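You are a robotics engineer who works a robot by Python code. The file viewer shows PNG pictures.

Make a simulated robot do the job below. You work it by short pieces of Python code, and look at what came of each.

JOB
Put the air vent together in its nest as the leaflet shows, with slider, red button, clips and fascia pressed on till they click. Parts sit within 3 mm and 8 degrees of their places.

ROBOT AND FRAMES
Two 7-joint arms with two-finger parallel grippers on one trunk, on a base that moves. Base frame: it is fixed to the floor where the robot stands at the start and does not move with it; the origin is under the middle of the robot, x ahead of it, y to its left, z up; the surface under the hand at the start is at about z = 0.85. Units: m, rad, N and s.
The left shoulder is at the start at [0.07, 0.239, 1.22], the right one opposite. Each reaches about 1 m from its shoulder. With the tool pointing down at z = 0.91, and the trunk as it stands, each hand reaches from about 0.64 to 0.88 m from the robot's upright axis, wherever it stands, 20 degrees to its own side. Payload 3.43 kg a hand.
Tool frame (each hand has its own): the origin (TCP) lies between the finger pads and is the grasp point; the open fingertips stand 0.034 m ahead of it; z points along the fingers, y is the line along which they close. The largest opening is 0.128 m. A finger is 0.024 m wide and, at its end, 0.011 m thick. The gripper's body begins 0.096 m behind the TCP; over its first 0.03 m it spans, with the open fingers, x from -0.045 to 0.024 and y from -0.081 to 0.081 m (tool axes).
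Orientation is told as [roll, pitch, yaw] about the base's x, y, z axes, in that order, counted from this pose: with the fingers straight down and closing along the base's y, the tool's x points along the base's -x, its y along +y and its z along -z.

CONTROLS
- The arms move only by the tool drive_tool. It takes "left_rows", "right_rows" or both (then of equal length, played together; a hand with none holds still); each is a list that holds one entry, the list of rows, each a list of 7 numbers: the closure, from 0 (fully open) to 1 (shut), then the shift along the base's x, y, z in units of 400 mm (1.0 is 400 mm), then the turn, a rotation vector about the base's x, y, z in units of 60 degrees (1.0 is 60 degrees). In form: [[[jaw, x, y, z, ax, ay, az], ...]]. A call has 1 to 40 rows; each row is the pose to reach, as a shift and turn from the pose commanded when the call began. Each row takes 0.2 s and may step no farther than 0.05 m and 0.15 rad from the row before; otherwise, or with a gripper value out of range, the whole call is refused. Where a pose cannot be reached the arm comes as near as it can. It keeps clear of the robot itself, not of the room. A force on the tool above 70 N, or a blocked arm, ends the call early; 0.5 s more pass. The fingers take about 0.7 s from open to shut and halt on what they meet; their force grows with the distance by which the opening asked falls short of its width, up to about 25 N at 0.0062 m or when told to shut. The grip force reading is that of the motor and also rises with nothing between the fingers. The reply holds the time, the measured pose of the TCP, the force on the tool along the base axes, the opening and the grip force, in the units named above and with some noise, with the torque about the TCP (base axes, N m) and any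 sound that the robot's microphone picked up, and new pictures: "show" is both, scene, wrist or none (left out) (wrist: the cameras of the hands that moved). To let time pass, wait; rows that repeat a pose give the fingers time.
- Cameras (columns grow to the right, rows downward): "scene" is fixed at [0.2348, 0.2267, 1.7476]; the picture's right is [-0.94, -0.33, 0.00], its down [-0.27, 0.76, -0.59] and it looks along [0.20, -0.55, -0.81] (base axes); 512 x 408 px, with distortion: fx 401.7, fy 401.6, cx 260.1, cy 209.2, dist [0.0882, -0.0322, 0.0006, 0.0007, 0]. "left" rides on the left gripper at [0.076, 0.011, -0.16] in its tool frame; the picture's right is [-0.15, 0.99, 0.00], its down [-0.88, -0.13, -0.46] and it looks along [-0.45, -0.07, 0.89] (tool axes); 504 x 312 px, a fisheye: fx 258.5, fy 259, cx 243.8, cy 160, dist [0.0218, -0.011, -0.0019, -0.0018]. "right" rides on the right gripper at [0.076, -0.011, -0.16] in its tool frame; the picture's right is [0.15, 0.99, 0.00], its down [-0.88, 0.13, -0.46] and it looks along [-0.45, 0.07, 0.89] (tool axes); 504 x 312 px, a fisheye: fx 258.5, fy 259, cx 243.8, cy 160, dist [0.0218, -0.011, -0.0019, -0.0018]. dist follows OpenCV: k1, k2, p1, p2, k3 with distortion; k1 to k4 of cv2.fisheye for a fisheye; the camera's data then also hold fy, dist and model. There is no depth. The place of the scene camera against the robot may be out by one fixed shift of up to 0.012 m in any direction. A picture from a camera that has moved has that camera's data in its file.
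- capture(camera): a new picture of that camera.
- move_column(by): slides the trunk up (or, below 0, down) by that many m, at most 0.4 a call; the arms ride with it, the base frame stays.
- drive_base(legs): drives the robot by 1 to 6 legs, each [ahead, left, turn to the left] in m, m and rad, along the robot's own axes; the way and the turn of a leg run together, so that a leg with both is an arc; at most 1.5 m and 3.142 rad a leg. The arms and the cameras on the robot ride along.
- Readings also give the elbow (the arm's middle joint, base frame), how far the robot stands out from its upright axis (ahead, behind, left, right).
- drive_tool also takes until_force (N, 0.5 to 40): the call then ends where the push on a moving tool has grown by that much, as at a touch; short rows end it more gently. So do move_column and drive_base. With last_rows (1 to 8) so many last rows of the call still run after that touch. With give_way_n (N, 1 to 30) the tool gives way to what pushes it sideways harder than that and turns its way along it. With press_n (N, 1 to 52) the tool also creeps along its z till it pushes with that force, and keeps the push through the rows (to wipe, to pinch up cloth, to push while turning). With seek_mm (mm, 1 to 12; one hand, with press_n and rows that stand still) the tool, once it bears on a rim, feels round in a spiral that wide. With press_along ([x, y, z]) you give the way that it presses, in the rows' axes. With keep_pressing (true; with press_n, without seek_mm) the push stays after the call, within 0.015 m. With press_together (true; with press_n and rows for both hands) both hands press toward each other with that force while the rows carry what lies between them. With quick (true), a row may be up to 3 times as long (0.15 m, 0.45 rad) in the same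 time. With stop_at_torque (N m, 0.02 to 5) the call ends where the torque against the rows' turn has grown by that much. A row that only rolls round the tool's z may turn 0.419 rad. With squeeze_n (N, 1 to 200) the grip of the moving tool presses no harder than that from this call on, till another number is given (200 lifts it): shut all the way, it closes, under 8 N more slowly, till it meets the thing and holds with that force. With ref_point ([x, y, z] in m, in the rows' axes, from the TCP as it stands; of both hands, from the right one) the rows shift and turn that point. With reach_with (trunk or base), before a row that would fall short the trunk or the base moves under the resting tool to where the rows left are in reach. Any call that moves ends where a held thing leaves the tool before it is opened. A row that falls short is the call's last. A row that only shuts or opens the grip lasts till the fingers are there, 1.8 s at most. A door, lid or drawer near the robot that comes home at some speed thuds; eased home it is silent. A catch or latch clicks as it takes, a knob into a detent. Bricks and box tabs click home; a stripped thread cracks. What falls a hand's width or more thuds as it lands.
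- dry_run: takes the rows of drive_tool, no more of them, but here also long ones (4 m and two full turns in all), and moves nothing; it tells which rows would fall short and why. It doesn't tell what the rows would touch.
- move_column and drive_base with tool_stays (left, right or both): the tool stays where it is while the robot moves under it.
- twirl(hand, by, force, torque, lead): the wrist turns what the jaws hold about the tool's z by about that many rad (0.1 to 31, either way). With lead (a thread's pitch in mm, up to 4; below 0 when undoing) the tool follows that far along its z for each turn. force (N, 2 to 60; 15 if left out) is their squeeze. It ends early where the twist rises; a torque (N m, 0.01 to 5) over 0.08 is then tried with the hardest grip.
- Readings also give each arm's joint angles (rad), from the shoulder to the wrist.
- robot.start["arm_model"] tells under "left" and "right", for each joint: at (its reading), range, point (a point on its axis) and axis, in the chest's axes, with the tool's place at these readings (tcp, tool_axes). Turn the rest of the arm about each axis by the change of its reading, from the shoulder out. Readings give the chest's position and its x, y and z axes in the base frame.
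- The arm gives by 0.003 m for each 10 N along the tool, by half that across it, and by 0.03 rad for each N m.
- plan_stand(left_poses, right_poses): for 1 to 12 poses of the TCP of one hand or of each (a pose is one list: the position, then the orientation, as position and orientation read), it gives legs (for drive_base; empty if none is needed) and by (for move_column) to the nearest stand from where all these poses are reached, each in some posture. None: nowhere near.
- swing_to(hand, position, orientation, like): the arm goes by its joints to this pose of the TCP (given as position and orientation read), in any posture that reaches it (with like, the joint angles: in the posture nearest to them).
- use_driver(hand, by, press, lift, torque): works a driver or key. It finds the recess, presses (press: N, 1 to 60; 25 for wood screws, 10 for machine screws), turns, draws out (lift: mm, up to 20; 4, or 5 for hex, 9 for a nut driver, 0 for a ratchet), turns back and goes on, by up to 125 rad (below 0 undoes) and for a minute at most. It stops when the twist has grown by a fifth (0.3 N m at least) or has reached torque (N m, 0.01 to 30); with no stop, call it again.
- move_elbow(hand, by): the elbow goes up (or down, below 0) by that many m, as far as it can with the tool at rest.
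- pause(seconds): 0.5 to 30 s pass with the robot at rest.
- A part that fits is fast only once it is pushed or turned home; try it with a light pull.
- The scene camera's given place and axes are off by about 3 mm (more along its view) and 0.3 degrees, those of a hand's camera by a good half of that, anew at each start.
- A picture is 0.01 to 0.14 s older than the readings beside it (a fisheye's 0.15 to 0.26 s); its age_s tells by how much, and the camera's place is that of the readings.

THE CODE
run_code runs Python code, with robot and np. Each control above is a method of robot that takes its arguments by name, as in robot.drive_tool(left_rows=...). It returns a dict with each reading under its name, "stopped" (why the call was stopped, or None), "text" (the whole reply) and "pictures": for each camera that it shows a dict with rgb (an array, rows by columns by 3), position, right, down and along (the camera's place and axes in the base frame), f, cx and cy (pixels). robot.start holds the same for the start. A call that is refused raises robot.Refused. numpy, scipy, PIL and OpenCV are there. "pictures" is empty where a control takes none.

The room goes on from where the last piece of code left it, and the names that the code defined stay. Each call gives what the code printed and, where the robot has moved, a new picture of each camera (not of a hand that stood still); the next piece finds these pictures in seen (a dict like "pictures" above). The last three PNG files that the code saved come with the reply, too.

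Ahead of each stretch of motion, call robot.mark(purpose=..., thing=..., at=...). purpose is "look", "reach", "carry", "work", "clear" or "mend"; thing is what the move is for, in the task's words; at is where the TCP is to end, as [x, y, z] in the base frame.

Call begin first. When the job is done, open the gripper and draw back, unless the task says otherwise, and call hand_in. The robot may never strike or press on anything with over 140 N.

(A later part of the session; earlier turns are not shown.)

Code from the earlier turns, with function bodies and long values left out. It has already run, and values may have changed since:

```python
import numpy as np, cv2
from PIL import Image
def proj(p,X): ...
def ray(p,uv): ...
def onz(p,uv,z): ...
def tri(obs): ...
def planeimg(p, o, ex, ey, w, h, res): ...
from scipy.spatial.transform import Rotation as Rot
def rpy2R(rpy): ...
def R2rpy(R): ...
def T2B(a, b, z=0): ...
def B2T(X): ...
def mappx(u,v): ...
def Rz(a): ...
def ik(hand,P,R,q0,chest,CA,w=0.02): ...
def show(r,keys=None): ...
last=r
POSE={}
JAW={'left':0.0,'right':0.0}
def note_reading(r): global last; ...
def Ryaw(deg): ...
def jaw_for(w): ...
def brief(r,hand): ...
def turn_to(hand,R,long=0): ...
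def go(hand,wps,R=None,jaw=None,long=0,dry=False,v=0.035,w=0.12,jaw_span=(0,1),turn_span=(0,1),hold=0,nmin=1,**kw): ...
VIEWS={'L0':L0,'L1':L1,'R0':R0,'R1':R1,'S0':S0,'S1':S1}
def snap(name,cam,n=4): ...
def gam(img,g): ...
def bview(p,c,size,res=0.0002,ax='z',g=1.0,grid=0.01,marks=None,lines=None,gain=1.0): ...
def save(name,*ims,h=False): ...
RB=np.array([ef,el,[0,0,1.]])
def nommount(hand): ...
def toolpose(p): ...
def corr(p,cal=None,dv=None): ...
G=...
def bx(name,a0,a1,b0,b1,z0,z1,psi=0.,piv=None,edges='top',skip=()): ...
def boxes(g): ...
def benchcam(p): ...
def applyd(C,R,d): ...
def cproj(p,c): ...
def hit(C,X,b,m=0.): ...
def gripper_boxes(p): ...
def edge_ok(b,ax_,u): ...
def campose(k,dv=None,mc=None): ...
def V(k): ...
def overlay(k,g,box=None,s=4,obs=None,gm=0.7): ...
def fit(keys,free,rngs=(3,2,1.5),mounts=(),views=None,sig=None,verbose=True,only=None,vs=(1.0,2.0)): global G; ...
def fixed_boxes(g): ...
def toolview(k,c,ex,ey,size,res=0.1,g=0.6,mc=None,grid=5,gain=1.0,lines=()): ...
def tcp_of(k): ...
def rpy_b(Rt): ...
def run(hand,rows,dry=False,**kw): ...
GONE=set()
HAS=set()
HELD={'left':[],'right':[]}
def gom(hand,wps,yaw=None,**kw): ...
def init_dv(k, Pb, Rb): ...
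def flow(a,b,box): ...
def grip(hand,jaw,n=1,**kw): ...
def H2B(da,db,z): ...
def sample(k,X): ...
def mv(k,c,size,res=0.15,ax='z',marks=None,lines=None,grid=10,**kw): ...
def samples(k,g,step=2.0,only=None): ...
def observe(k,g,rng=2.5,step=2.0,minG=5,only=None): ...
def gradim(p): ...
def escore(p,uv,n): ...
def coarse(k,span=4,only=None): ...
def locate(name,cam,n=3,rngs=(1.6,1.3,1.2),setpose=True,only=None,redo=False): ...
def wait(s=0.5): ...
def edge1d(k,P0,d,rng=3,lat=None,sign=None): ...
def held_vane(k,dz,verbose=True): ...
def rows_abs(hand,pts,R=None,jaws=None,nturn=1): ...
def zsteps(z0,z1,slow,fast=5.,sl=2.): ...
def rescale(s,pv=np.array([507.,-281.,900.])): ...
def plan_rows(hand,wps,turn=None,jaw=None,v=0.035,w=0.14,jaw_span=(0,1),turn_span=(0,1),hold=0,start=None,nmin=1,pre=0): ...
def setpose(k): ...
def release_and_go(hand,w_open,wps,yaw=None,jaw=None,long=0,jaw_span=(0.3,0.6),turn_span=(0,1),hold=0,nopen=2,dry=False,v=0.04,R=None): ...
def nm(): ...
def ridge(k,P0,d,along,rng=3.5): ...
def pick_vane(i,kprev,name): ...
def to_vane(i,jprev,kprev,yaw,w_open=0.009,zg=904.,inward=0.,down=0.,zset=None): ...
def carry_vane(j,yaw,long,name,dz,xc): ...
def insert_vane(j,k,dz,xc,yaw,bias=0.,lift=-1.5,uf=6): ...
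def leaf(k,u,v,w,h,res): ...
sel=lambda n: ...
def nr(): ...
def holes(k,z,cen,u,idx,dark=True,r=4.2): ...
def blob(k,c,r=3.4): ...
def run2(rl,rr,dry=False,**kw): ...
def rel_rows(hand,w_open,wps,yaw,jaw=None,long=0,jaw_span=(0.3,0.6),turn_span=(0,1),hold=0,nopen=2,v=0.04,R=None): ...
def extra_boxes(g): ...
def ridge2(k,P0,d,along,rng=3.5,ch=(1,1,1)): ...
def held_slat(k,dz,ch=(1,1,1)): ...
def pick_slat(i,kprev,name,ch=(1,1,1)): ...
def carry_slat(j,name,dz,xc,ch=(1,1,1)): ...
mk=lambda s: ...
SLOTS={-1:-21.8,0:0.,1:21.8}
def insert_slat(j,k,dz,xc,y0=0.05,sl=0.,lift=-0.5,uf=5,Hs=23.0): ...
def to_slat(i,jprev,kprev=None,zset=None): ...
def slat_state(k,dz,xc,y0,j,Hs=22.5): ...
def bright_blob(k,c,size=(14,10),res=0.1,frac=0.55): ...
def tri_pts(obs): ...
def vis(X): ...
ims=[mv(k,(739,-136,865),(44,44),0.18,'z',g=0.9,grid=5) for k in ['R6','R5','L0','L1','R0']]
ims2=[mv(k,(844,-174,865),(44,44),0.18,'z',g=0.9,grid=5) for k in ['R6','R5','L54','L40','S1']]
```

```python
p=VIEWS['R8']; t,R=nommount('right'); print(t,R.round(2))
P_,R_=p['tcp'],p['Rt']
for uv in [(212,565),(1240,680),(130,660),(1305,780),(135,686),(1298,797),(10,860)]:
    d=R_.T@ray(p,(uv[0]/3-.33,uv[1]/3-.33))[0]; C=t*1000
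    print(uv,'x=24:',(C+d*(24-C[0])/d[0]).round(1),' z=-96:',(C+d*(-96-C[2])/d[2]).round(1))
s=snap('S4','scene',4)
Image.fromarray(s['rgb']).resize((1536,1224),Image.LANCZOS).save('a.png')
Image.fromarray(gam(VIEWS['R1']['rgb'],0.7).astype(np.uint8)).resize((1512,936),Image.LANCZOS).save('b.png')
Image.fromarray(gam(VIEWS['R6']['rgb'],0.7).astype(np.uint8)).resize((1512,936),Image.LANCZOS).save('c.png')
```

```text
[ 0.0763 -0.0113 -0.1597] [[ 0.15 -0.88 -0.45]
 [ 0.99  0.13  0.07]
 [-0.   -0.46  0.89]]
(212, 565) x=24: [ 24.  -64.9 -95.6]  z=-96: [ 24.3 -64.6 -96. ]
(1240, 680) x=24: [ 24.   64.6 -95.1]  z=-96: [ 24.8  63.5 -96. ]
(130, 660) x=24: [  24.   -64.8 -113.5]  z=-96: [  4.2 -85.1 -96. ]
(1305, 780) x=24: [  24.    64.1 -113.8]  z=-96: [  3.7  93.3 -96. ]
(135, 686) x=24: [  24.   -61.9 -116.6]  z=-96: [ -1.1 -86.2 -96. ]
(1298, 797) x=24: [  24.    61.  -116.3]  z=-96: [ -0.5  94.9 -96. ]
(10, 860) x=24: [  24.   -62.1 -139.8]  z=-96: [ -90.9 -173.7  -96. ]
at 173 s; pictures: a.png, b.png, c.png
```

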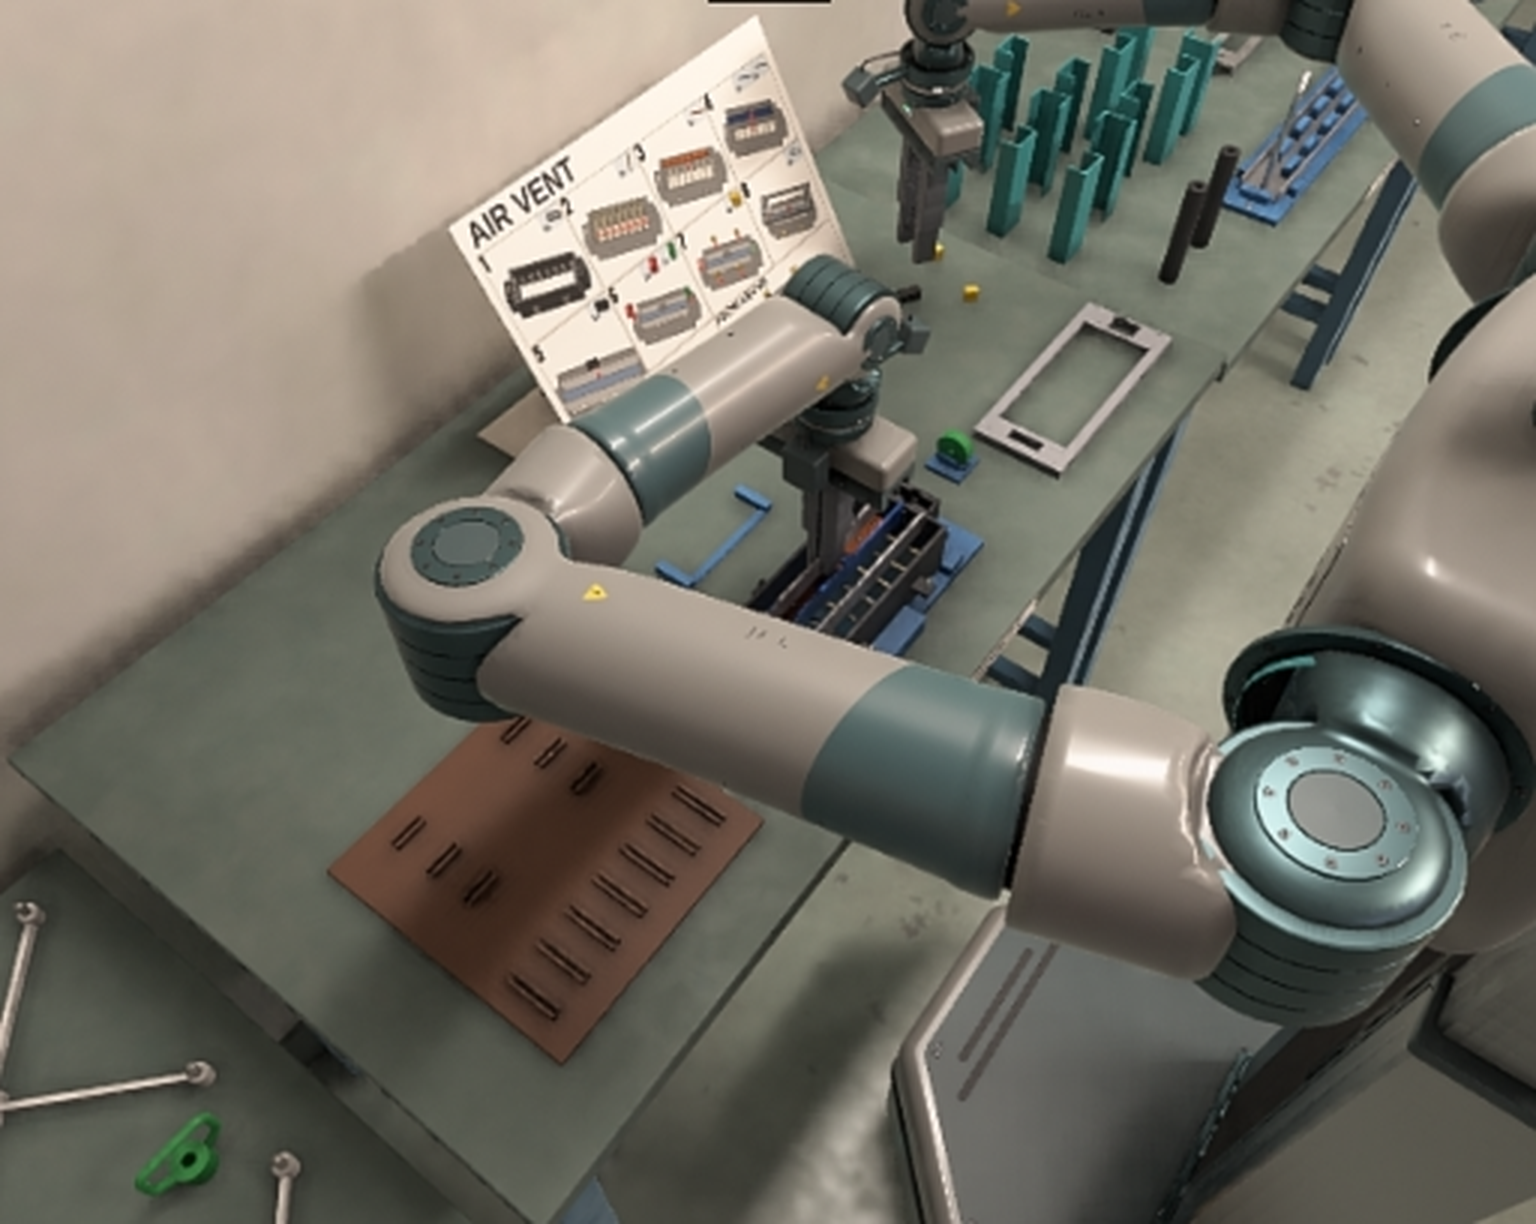

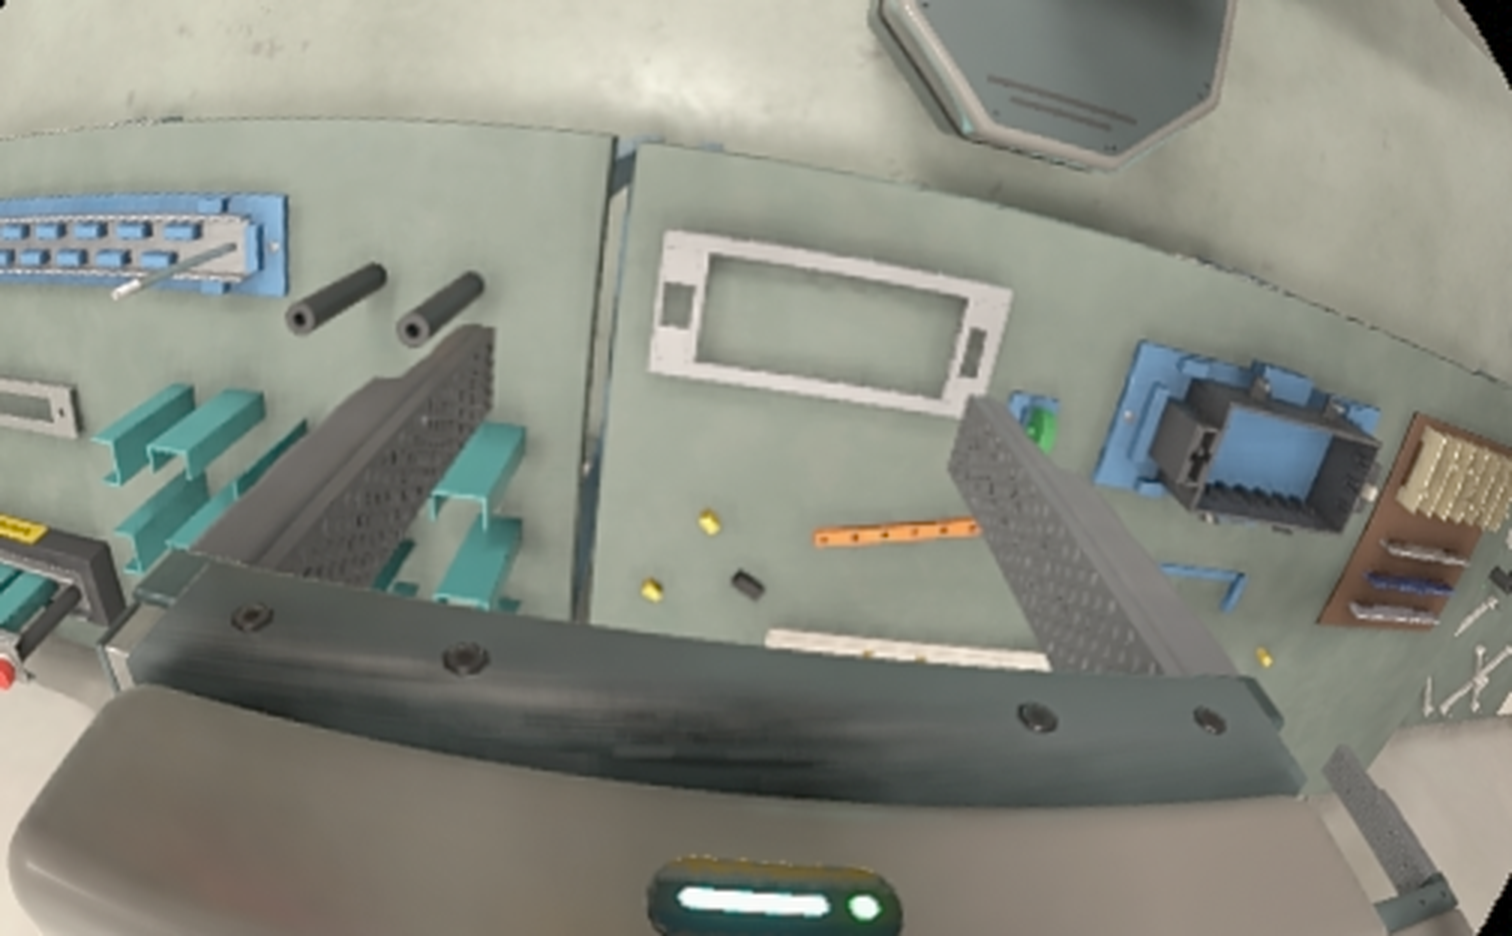

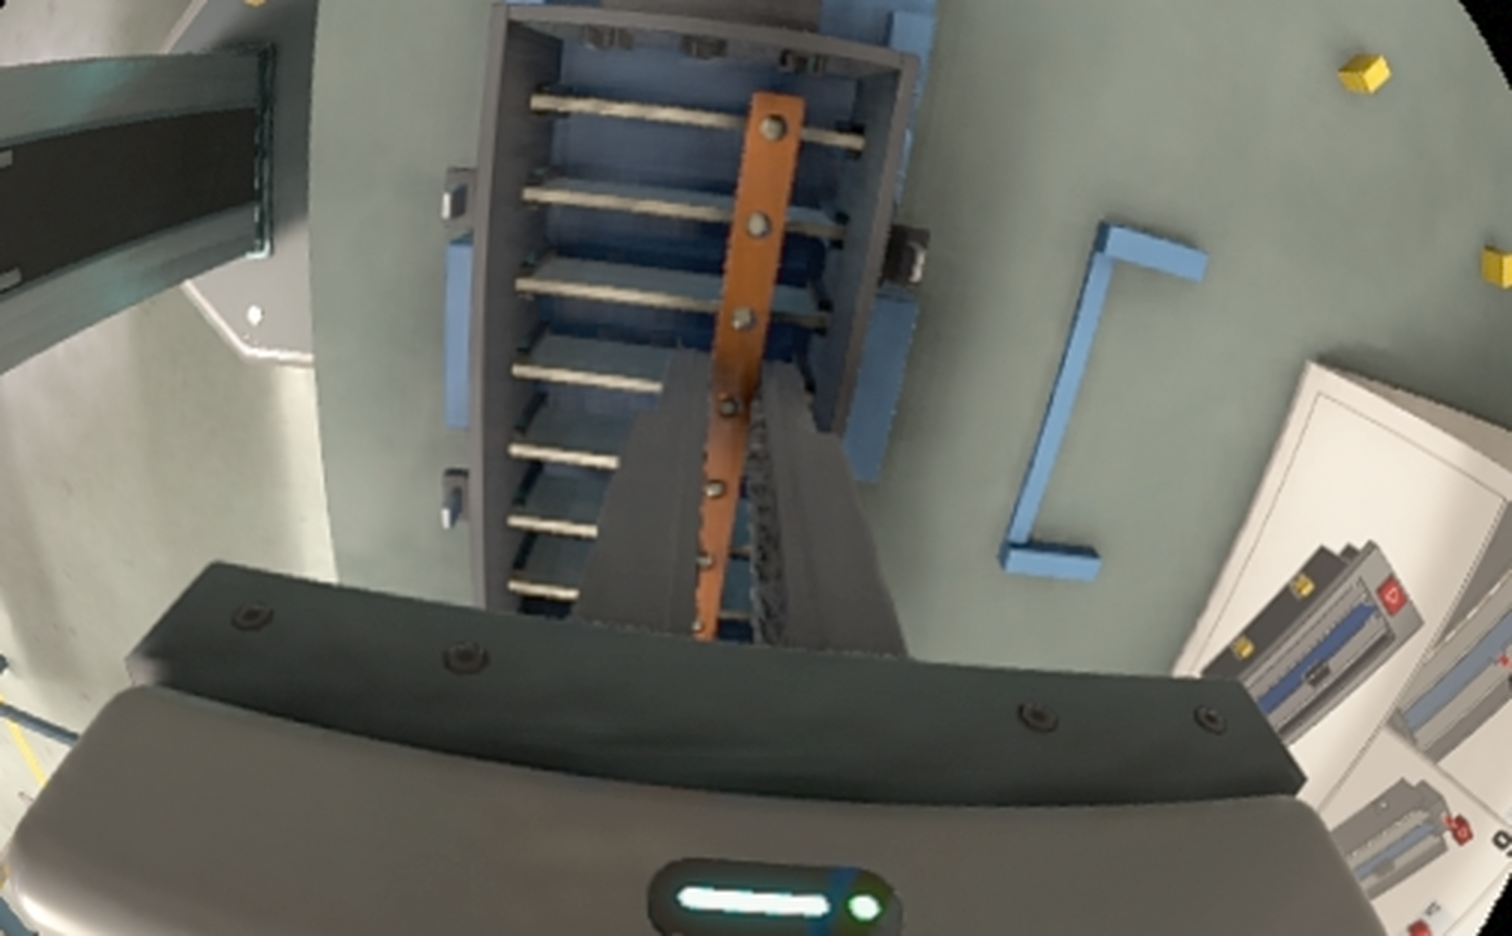

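```python
def fit_rect(k,c,L,W,ang,res=0.1,pol=1,chan=None,span=0.7,rng=1.5,it=3):
    """top face rectangle on plane z=c[2]; ang = direction of long axis (deg, bench). pol=+1: face brighter than outside"""
    q=V(k); c=np.array(c,float)
    for _ in range(it):
        e=np.array([np.cos(np.radians(ang)),np.sin(np.radians(ang)),0]); n=np.array([-e[1],e[0],0])
        im=planeimg(q,T2B(*c)/1000,T2B(*e),T2B(*n),(L+8)/1000,(W+8)/1000,res/1000).astype(float)
        im=im.mean(2) if chan is None else im@np.array(chan,float)
        im=cv2.GaussianBlur(im,(0,0),2); H_,W_=im.shape
        u=(np.arange(W_)+.5)*res-W_*res/2; v=(np.arange(H_)+.5)*res-H_*res/2
        def edge(prof,x,x0,s):
            g=-s*pol*np.gradient(prof); m=np.abs(x-x0)<rng; g=np.where(m,g,-1e9); i=g.argmax()
            w=np.clip(g-0.6*g[i],0,None); return (w*x).sum()/w.sum()
        vs=[[edge(im[:,(u>lo)&(u<hi)].mean(1),v,s*W/2,s) for lo,hi in((-L/2*span,0),(0,L/2*span))] for s in(1,-1)]
        us=[edge(im[np.abs(v)<W/2*span].mean(0),u,s*L/2,s) for s in(1,-1)]
        vs=np.array(vs); c=c+e*np.mean(us)+n*vs.mean(); L=us[0]-us[1]; W=vs[0].mean()-vs[1].mean()
        ang+=np.degrees((vs[:,1]-vs[:,0]).mean()/(L/2*span))
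    return c,L,W,ang
cS,LS,WS,aS=fit_rect('R8',(699.2,-689.5,864),24,10,-120); print(cS.round(2),LS,WS,aS)
X,Rt=tcp_of('R8'); print(X,rpy_b(Rt),B2T(POSE['right'][0])*1000,rpy_b(RB@POSE['right'][1]))
print('in tool',Rt.T@(cS-X))
print(last.keys())
```

```text
[ 698.67 -689.39  864.  ] 24.11991514537614 10.025662709282525 -121.81900322132105
[ 695.40898127 -685.99854626  954.11641179] [ 9.27707048e-02 -2.04795727e-01 -1.22139030e+02] [ 697.40086317 -684.0809796   954.07730474] [ 4.17562657e-02 -8.82610052e-02 -1.22090725e+02]
in tool [-0.82023721  4.41830505 90.12719135]
dict_keys(['stopped', 'text', 'clock', 'left_position', 'left_orientation', 'left_wrist_force', 'left_moment', 'left_width', 'left_grip_force', 'left_joint angles', 'left_elbow', 'right_position', 'right_orientation', 'right_wrist_force', 'right_moment', 'right_width', 'right_grip_force', 'right_joint angles', 'right_elbow', "left joints allow a turn about the tool's z of", 'trunk travel left (down, up)', 'robot x, y, heading', 'stands out', 'chest position', 'chest axes', 'pictures'])
at 173 s; pictures: none, as the robot has not moved
```

```python
setpose('R8'); setpose('L54')
Xl=B2T(POSE['left'][0])*1000
rl=rel_rows('left',0.0095,[(Xl[0],Xl[1],962),(Xl[0]+1,Xl[1]+4,985),(560,-170,1010),(640,130,1000)],-37.3,jaw=jaw_for(0.030),jaw_span=(0.3,0.7),turn_span=(0.12,1),nopen=2,v=0.04)
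rr=plan_rows('right',[T2B(698.67,-689.39,920)/1000,T2B(698.67,-689.39,888.5)/1000],turn_to('right',Ryaw(-121.8)),jaw_for(0.024),v=0.02,hold=0)
print(len(rl),len(rr))
rr=[[JAW['right'],0,0,0,0,0,0]]*max(0,len(rl)-len(rr)-4)+rr
r=run2(rl,rr,dry=True)
```

```text
21 5
21 rows; left hand would fall short: row 20, 21 (row 20: joint 7 at its end (1 is at the shoulder); short by 0.008 m and 0.052 rad; another posture of the arm reaches the last pose; with reach_with the robot looks for a place from which the rows are in reach)
at 173 s; pictures: scene
```

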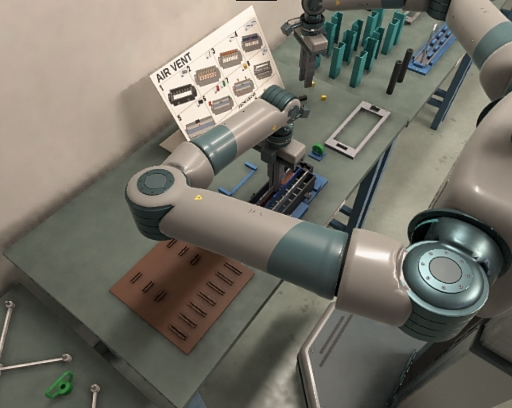

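```python
rl=rel_rows('left',0.0095,[(Xl[0],Xl[1],962),(Xl[0]+1,Xl[1]+4,985),(560,-170,1010),(640,130,1000)],142.7,jaw=jaw_for(0.030),jaw_span=(0.3,0.7),turn_span=(0.12,1),nopen=2,v=0.04)
rr=plan_rows('right',[T2B(698.67,-689.39,920)/1000,T2B(698.67,-689.39,888.5)/1000],turn_to('right',Ryaw(-121.8)),jaw_for(0.024),v=0.015,hold=0)
rr=[[JAW['right'],0,0,0,0,0,0]]*max(0,len(rl)-len(rr)-4)+rr
r=run2(rl,rr,dry=True)
if 'short' not in r['text']:
    robot.mark(purpose='reach',thing='slider',at=[float(x) for x in T2B(698.67,-689.39,888.5)/1000])
    r=run2(rl,rr); HELD['left']=[]; HAS.add('q1')
    k=nr(); p=snap(k,'right',4); p['dr']=POSE['right']; p['gone']=tuple(GONE); p['has']=tuple(HAS); p['held']=[]; print(k)
    Image.fromarray(gam(p['rgb'],0.7).astype(np.uint8)).resize((1512,936),Image.LANCZOS).save('a.png')
    save('b.png',toolview(k,(0,0,24.5),(0,1,0),(-1,0,0),(50,50),0.08))
```

```text
16 rows; every row is in reach
t=178.4 left bench=[0.6417 0.1304 0.9961] rp=[0.005 0.004] yaw=142.69 F=[1.1 1.  1.4] M=[-0.01 -0.01  0.03] w=0.0298 g=0.0 stop=None
   > left joints allow a turn about the tool's z of: [2.967, -2.967]
   > right joints allow a turn about the tool's z of: [3.491, -2.443]
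t=178.4 right bench=[ 0.7005 -0.6889  0.8875] rp=[-0.003  0.   ] yaw=-121.78 F=[ 0.1 -0.6  0.1] M=[ 0.03 -0.    0.02] w=0.0247 g=0.0 stop=None
   > left joints allow a turn about the tool's z of: [2.967, -2.967]
   > right joints allow a turn about the tool's z of: [3.491, -2.443]
R9
at 178 s; pictures: scene, right, left, a.png, b.png
```

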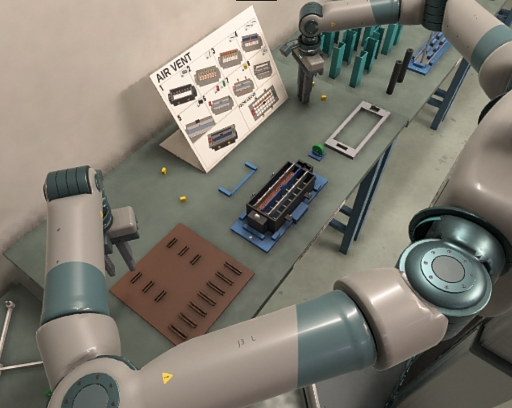

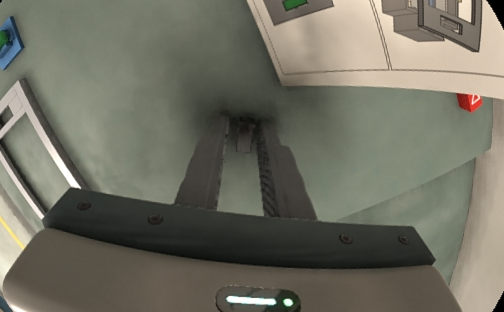

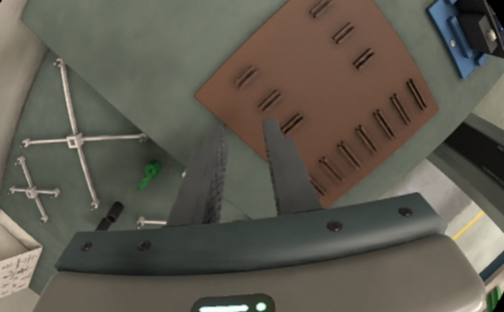

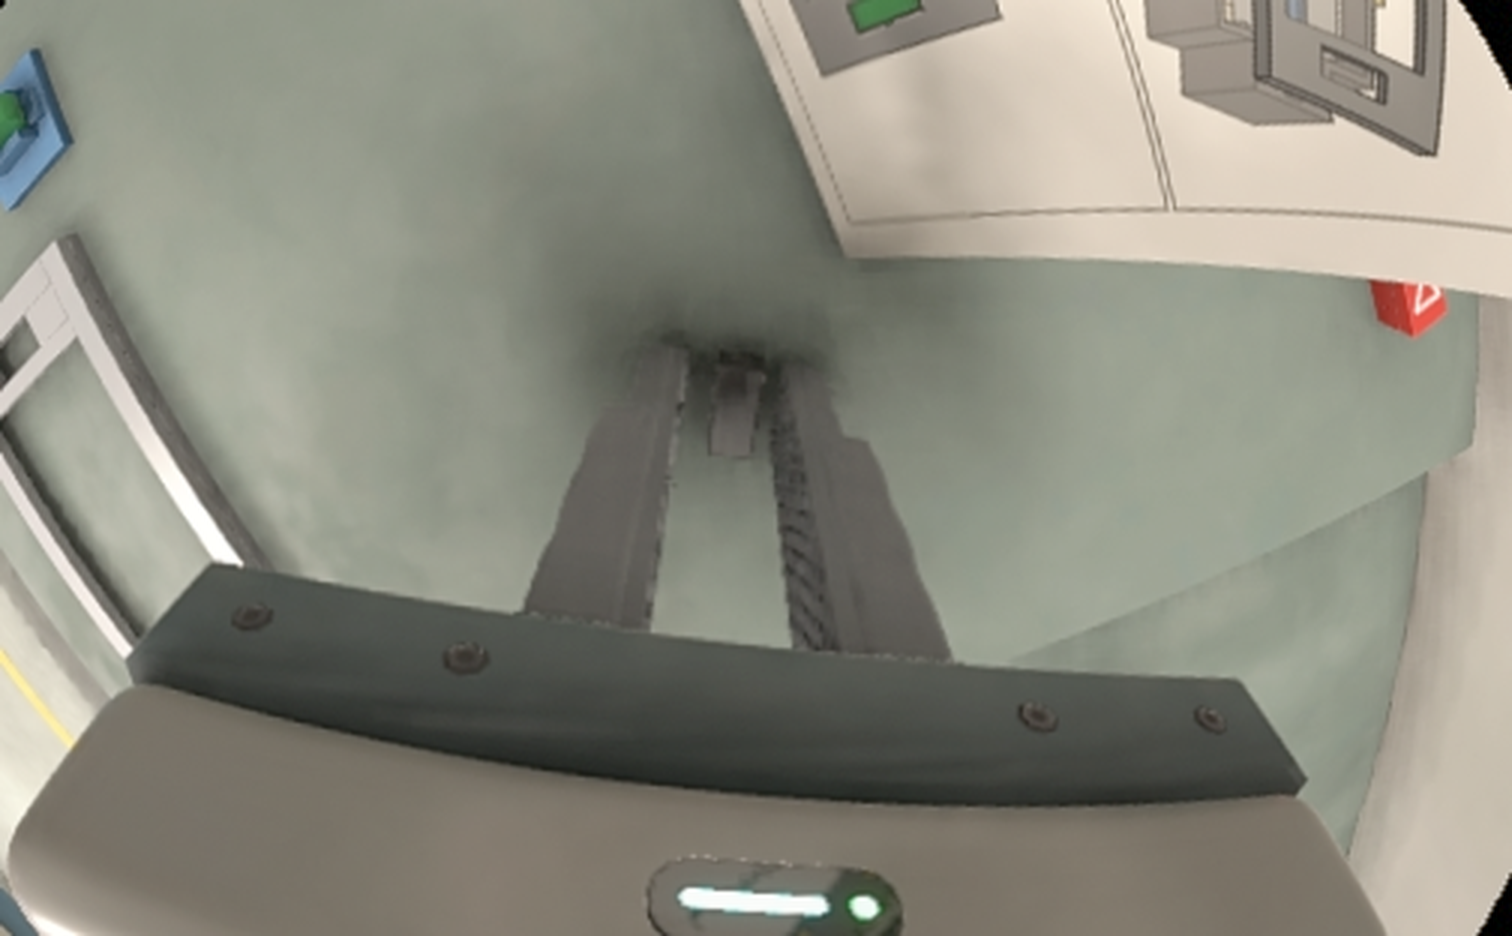

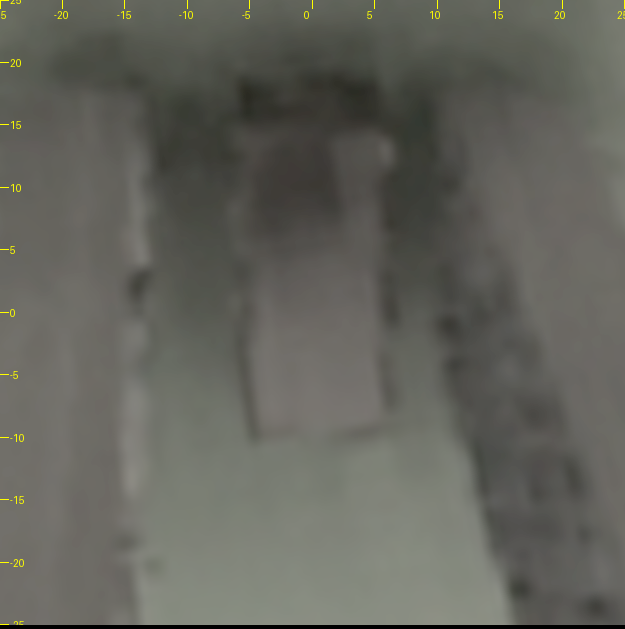

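```python
r=grip('right',1.0,1)
w=r['right_width']
if 0.006<w<0.013:
    k=nr(); p=snap(k,'right',4); p['dr']=POSE['right']; p['gone']=tuple(GONE); p['has']=tuple(HAS); p['held']=[]; print(k); kSg=k
    tgt=H2B(0,0,980)
    robot.mark(purpose='carry',thing='slider',at=[float(x) for x in T2B(tgt[0],tgt[1],962)/1000])
    r=gom('right',[(698,-688,915),(670,-625,975),(560,-390,995),tuple(tgt)],-90+G['hpsi'],v=0.04,turn_span=(0.1,0.9),hold=3)
    k=nr(); locate(k,'right'); kh=k
    Image.fromarray(gam(VIEWS[k]['rgb'],0.7).astype(np.uint8)).resize((1512,936),Image.LANCZOS).save('a.png')
    save('b.png',toolview(kSg,(0,0,24.5),(0,1,0),(-1,0,0),(40,50),0.08,g=0.5),toolview(k,(0,0,24.5),(0,1,0),(-1,0,0),(40,50),0.08,g=0.5),h=True)
```

```text
t=179.0 right bench=[ 0.7006 -0.6892  0.8874] rp=[ 0.005 -0.005] yaw=-121.78 F=[-0.2 -0.4 -0.2] M=[-0.    0.01  0.  ] w=0.0112 g=24.9 stop=None
   > left_mean force: [0.49, -0.15, -0.02]
   > right_mean force: [-0.12, 0.17, 0.25]
   > right joints allow a turn about the tool's z of: [3.491, -2.443]
R10
t=183.1 right bench=[ 0.5096 -0.2811  0.9783] rp=[0.003 0.003] yaw=-90.10 F=[-0.  -0.2 -0.1] M=[ 0.03 -0.01 -0.01] w=0.0112 g=24.8 stop=None
   > left_mean force: [-0.16, 0.06, 0.26]
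   > right_mean force: [0.02, -0.06, 0.16]
   > right joints allow a turn about the tool's z of: [2.793, -3.142]
R11 TCP [ 507.59 -280.28  979.43] rpy [  0.44  -0.   -89.74] | reckoned [ 506.82 -281.11  980.  ] [  0.     0.   -90.27] n 1045 / 1086 med 0.33
at 183 s; pictures: scene, right, a.png, b.png
```

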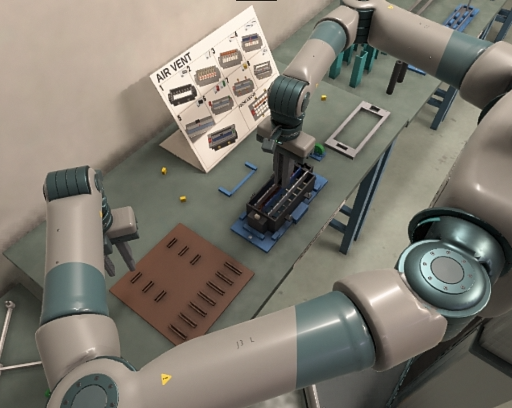

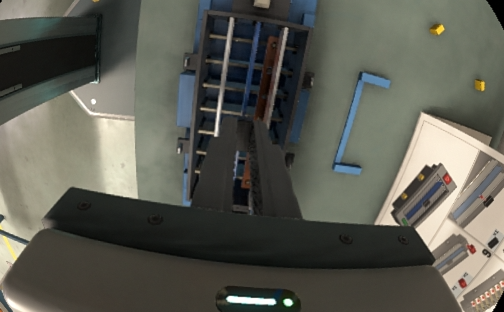

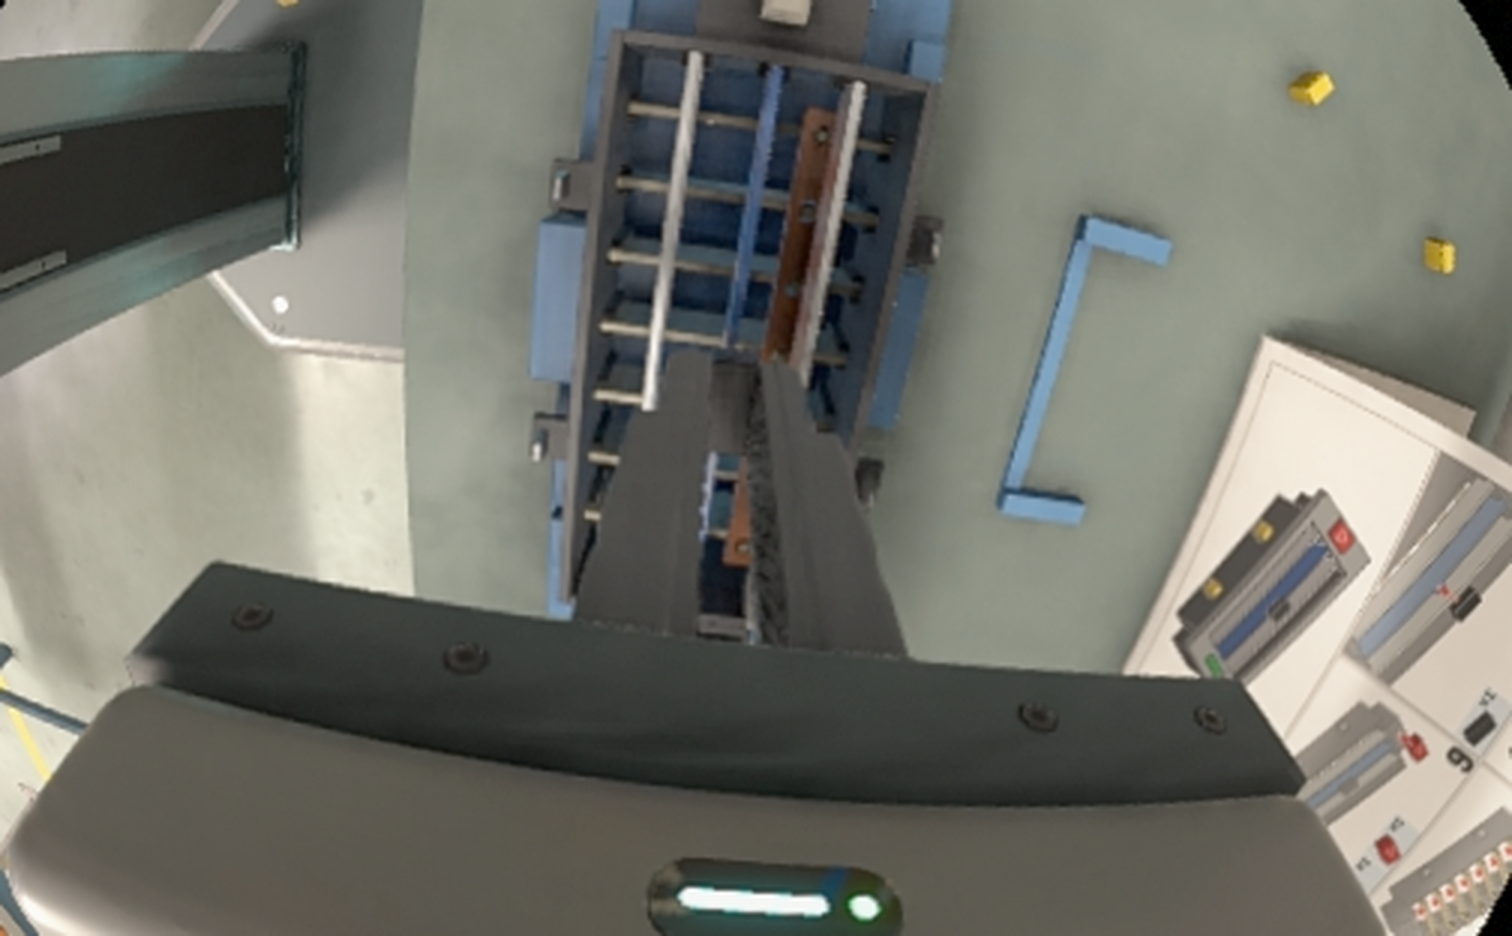

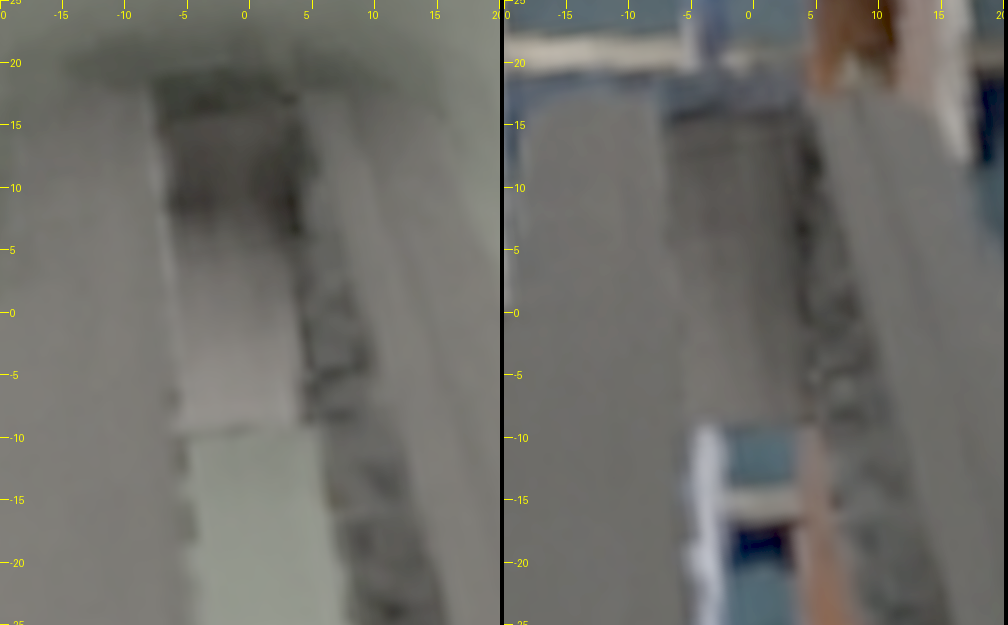

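```python
save('a.png',mv(kh,H2B(0,50,926),(130,80),0.12,'z',g=0.6,grid=10,marks=[H2B(SLOTS[j],s,926) for j in(-1,0,1) for s in(88.85,40,7)]))
ims=[mv(k,H2B(0,0,926),(60,24),0.1,'z',g=0.6,grid=5) for k in ['L52','L53','L54',kh]]
save('b.png',np.vstack(ims[:2]),np.vstack(ims[2:]),h=True)
ims=[mv(k,(G['sa1'],G['sb1'],878),(60,40),0.12,'a',g=0.6,grid=5) for k in ['L36','L37','L38','L26','L32','L13']]
save('c.png',np.vstack(ims[:2]),np.vstack(ims[2:4]),np.vstack(ims[4:]),h=True)
```

```text
at 183 s; pictures: a.png, b.png, c.png
```

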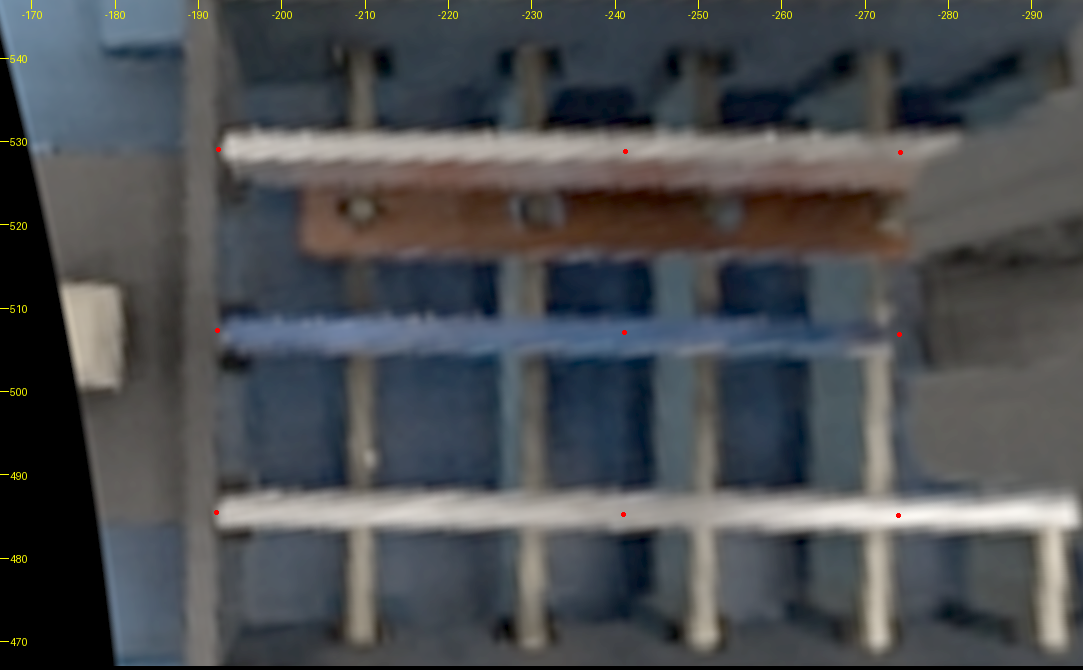

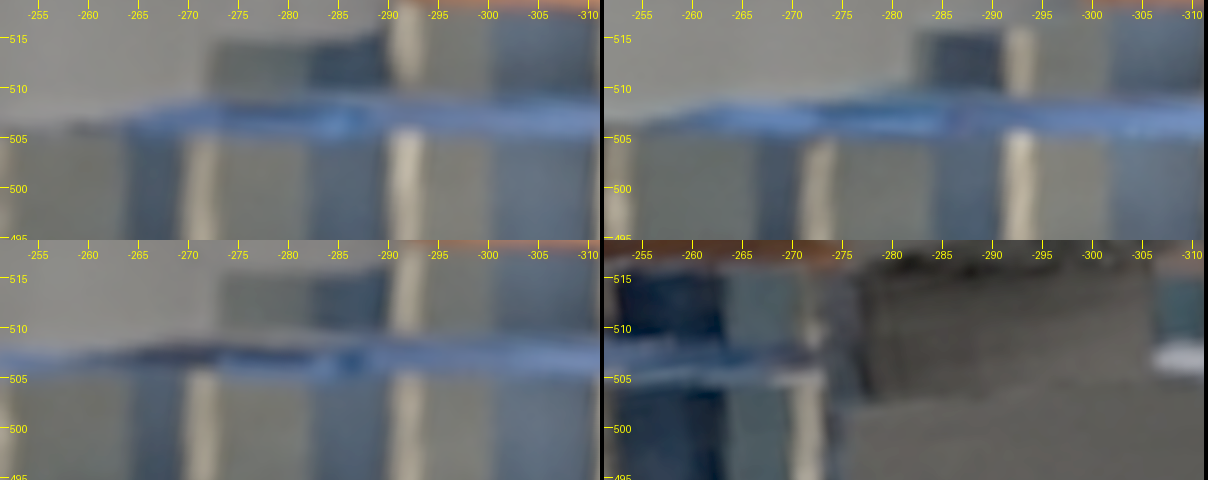

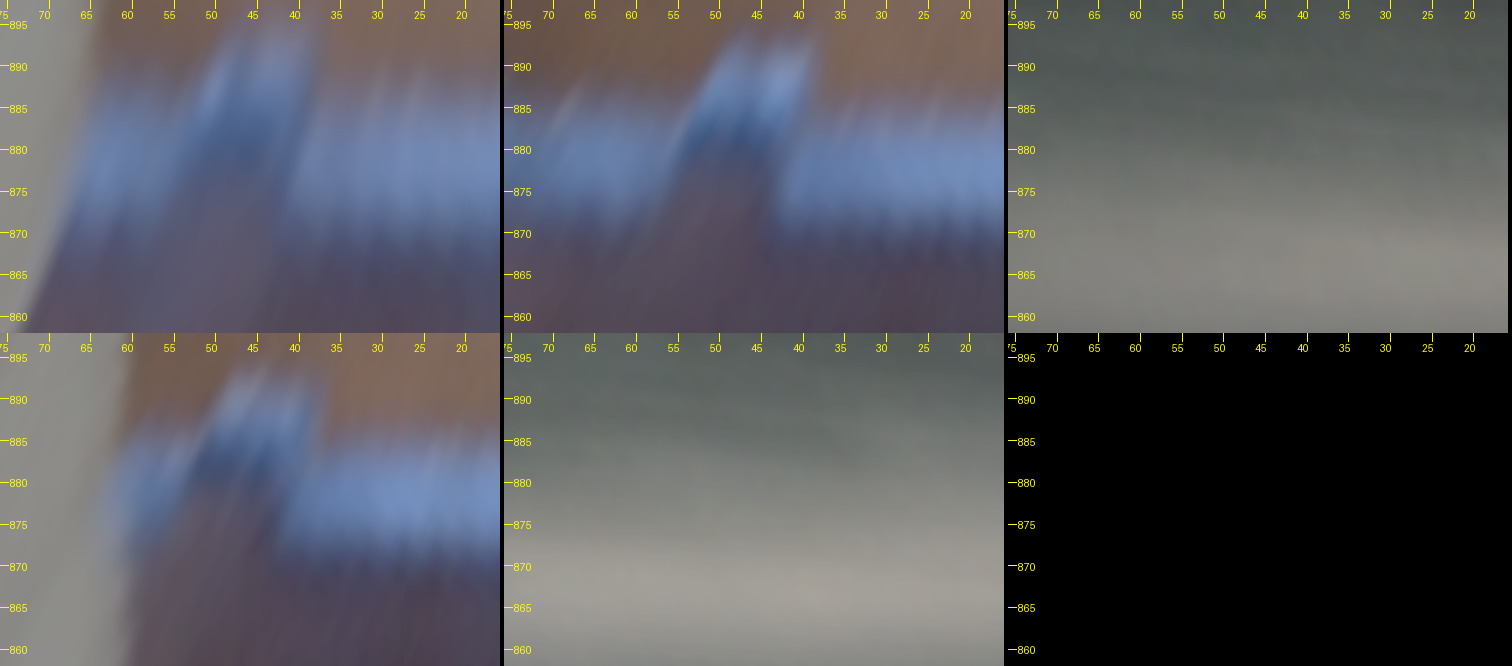

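```python
def lower(hand,k,tip,tgt,zend,dyaw=0.,uf=4,slow=None,R=None,sl=1.5,fast=4.):
    """tip: point in tool frame (mm), tgt: bench xy for it, zend: height for that point"""
    X,Rt=tcp_of(k); setpose(k); tip=np.array(tip,float)
    Rz=Rot.from_rotvec([0,0,np.radians(dyaw)]).as_matrix()
    off=Rz@Rt@tip; xy=np.array(tgt[:2])-off[:2]; print('shift',(xy-X[:2]).round(2),'tip now',(X+Rt@tip).round(2))
    z0=X[2]-0.5; zs=zsteps(z0,zend-off[2],[((slow if slow else 1e4)-off[2],0)],fast=fast,sl=sl)
    pts=[(xy[0],xy[1],z) for z in [z0]+zs]
    r=run(hand,rows_abs(hand,pts,Rz@POSE[hand][1]),until_force=uf)
    return r,xy,off
r0=dict(last)
print('reading z - located z',B2T(np.array(last['right_position']))[2]*1000-tcp_of(kh)[0][2])
r,xy,off=lower('right',kh,(0.15,0,36),(506.9,-281.5),925,dyaw=-0.5,uf=4,slow=936)
print('bottom z',B2T(np.array(r['right_position']))[2]*1000+1.1+off[2])
```

```text
reading z - located z -1.1287458038856357
shift [-0.96 -1.37] tip now [ 507.86 -280.13  943.43]
t=185.9 right bench=[ 0.5076 -0.2823  0.9628] rp=[0.001 0.003] yaw=-90.62 F=[0.4 1.  0.8] M=[ 0.09 -0.03 -0.02] w=0.0112 g=24.5 stop=stopped in row 11 (right hand): the force on the tool changed by as much as was asked; the commanded pose now lies on the row's line, as far along as the tool got
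   > right joints allow a turn about the tool's z of: [2.793, -3.142]
   > heard: snap
   > stopped in row 11 (right hand): the force on the tool changed by as much as was asked; the commanded pose now lies on the row's line, as far along as the tool got
bottom z 927.9010291925297
at 186 s; pictures: scene, right
```

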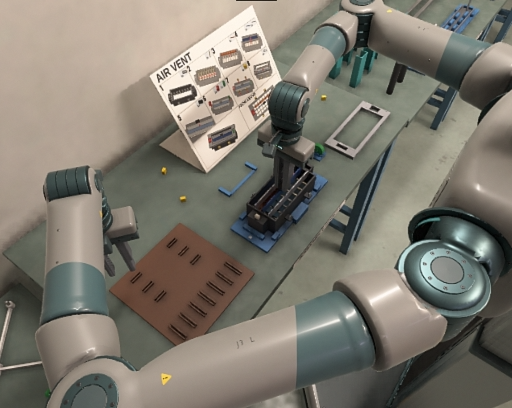

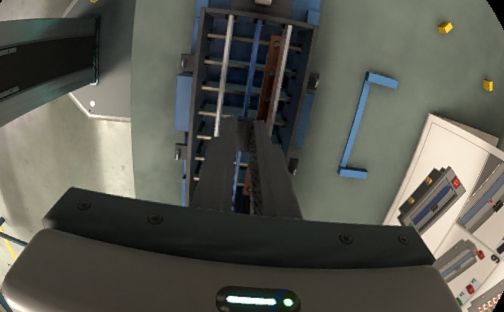

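```python
robot.mark(purpose='work',thing='slider',at=[float(x) for x in T2B(506.9,-281.5,962)/1000])
r=run('right',[[1,0,0,0,0,0,0]]*4,press_n=10)
print(r['text'])
k=nr(); locate(k,'right'); kp=k
X,Rt=tcp_of(k); print('bottom',X+Rt@np.array([.15,0,36]))
save('a.png',mv(k,H2B(0,40,926),(130,80),0.12,'z',g=0.6,grid=10,marks=[H2B(SLOTS[j],s,926) for j in(-1,0,1) for s in(88.85,40,12)]))
save('b.png',toolview(kh,(0,0,24.5),(0,1,0),(-1,0,0),(40,50),0.08,g=0.5),toolview(k,(0,0,24.5),(0,1,0),(-1,0,0),(40,50),0.08,g=0.5),h=True)
```

```text
t=186.8 right bench=[ 0.509  -0.2828  0.9625] rp=[0.004 0.007] yaw=-90.50 F=[-0.8  1.  12. ] M=[ 0.13  0.03 -0.04] w=0.0112 g=25.0 stop=None
   > left_mean force: [-0.19, -0.17, -0.05]
   > right_mean force: [0.15, 1.23, 7.83]
   > right joints allow a turn about the tool's z of: [2.793, -3.142]
clock: 186.8
left_position: [0.6517, -0.0636, 0.9959]
left_orientation: [0.007, 0.004, 2.192]
left_wrist_force: [0.1, -0.7, -0.8]
left_mean force: [-0.19, -0.17, -0.05]
left_moment: [0.01, 0.02, -0.01]
left_width: 0.0298
left_grip_force: 0.1
left_joint angles: [1.539, 1.049, -1.531, 1.721, -1.583, 1.58, 0.019]
left_elbow: [0.4307, 0.1988, 1.2286]
right_position: [0.4033, -0.42, 0.9625]
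right_orientation: [0.004, 0.007, -1.878]
right_wrist_force: [-0.5, 1.2, 12.0]
right_mean force: [0.15, 1.23, 7.83]
right_moment: [0.13, -0.01, -0.04]
right_width: 0.0112
right_grip_force: 25.0
right_joint angles: [1.508, 0.321, -1.602, 2.058, -1.655, 1.546, 0.18]
right_elbow: [0.3199, -0.7516, 1.2093]
right joints allow a turn about the tool's z of: [2.793, -3.142]
trunk travel left (down, up): [-0.716, 0.224]
robot x, y, heading: [-0.0438, -0.2869, -0.294]
stands out: [0.677, 0.299, 0.671, 0.403]
chest position: [-0.0376, -0.2794, 1.2374]
chest axes: [[0.9561, -0.2931, -0.0033], [0.2931, 0.9561, -0.0016], [0.0036, 0.0005, 1.0]]
R12 TCP [ 506.05 -281.33  963.62] rpy [  0.7    0.18 -90.37] | reckoned [ 508.97 -282.85  962.5 ] [  0.13  -0.   -90.35] n 1027 / 1106 med 0.31
bottom [ 506.49265961 -281.0726988   927.62098703]
at 187 s; pictures: scene, a.png, b.png
```

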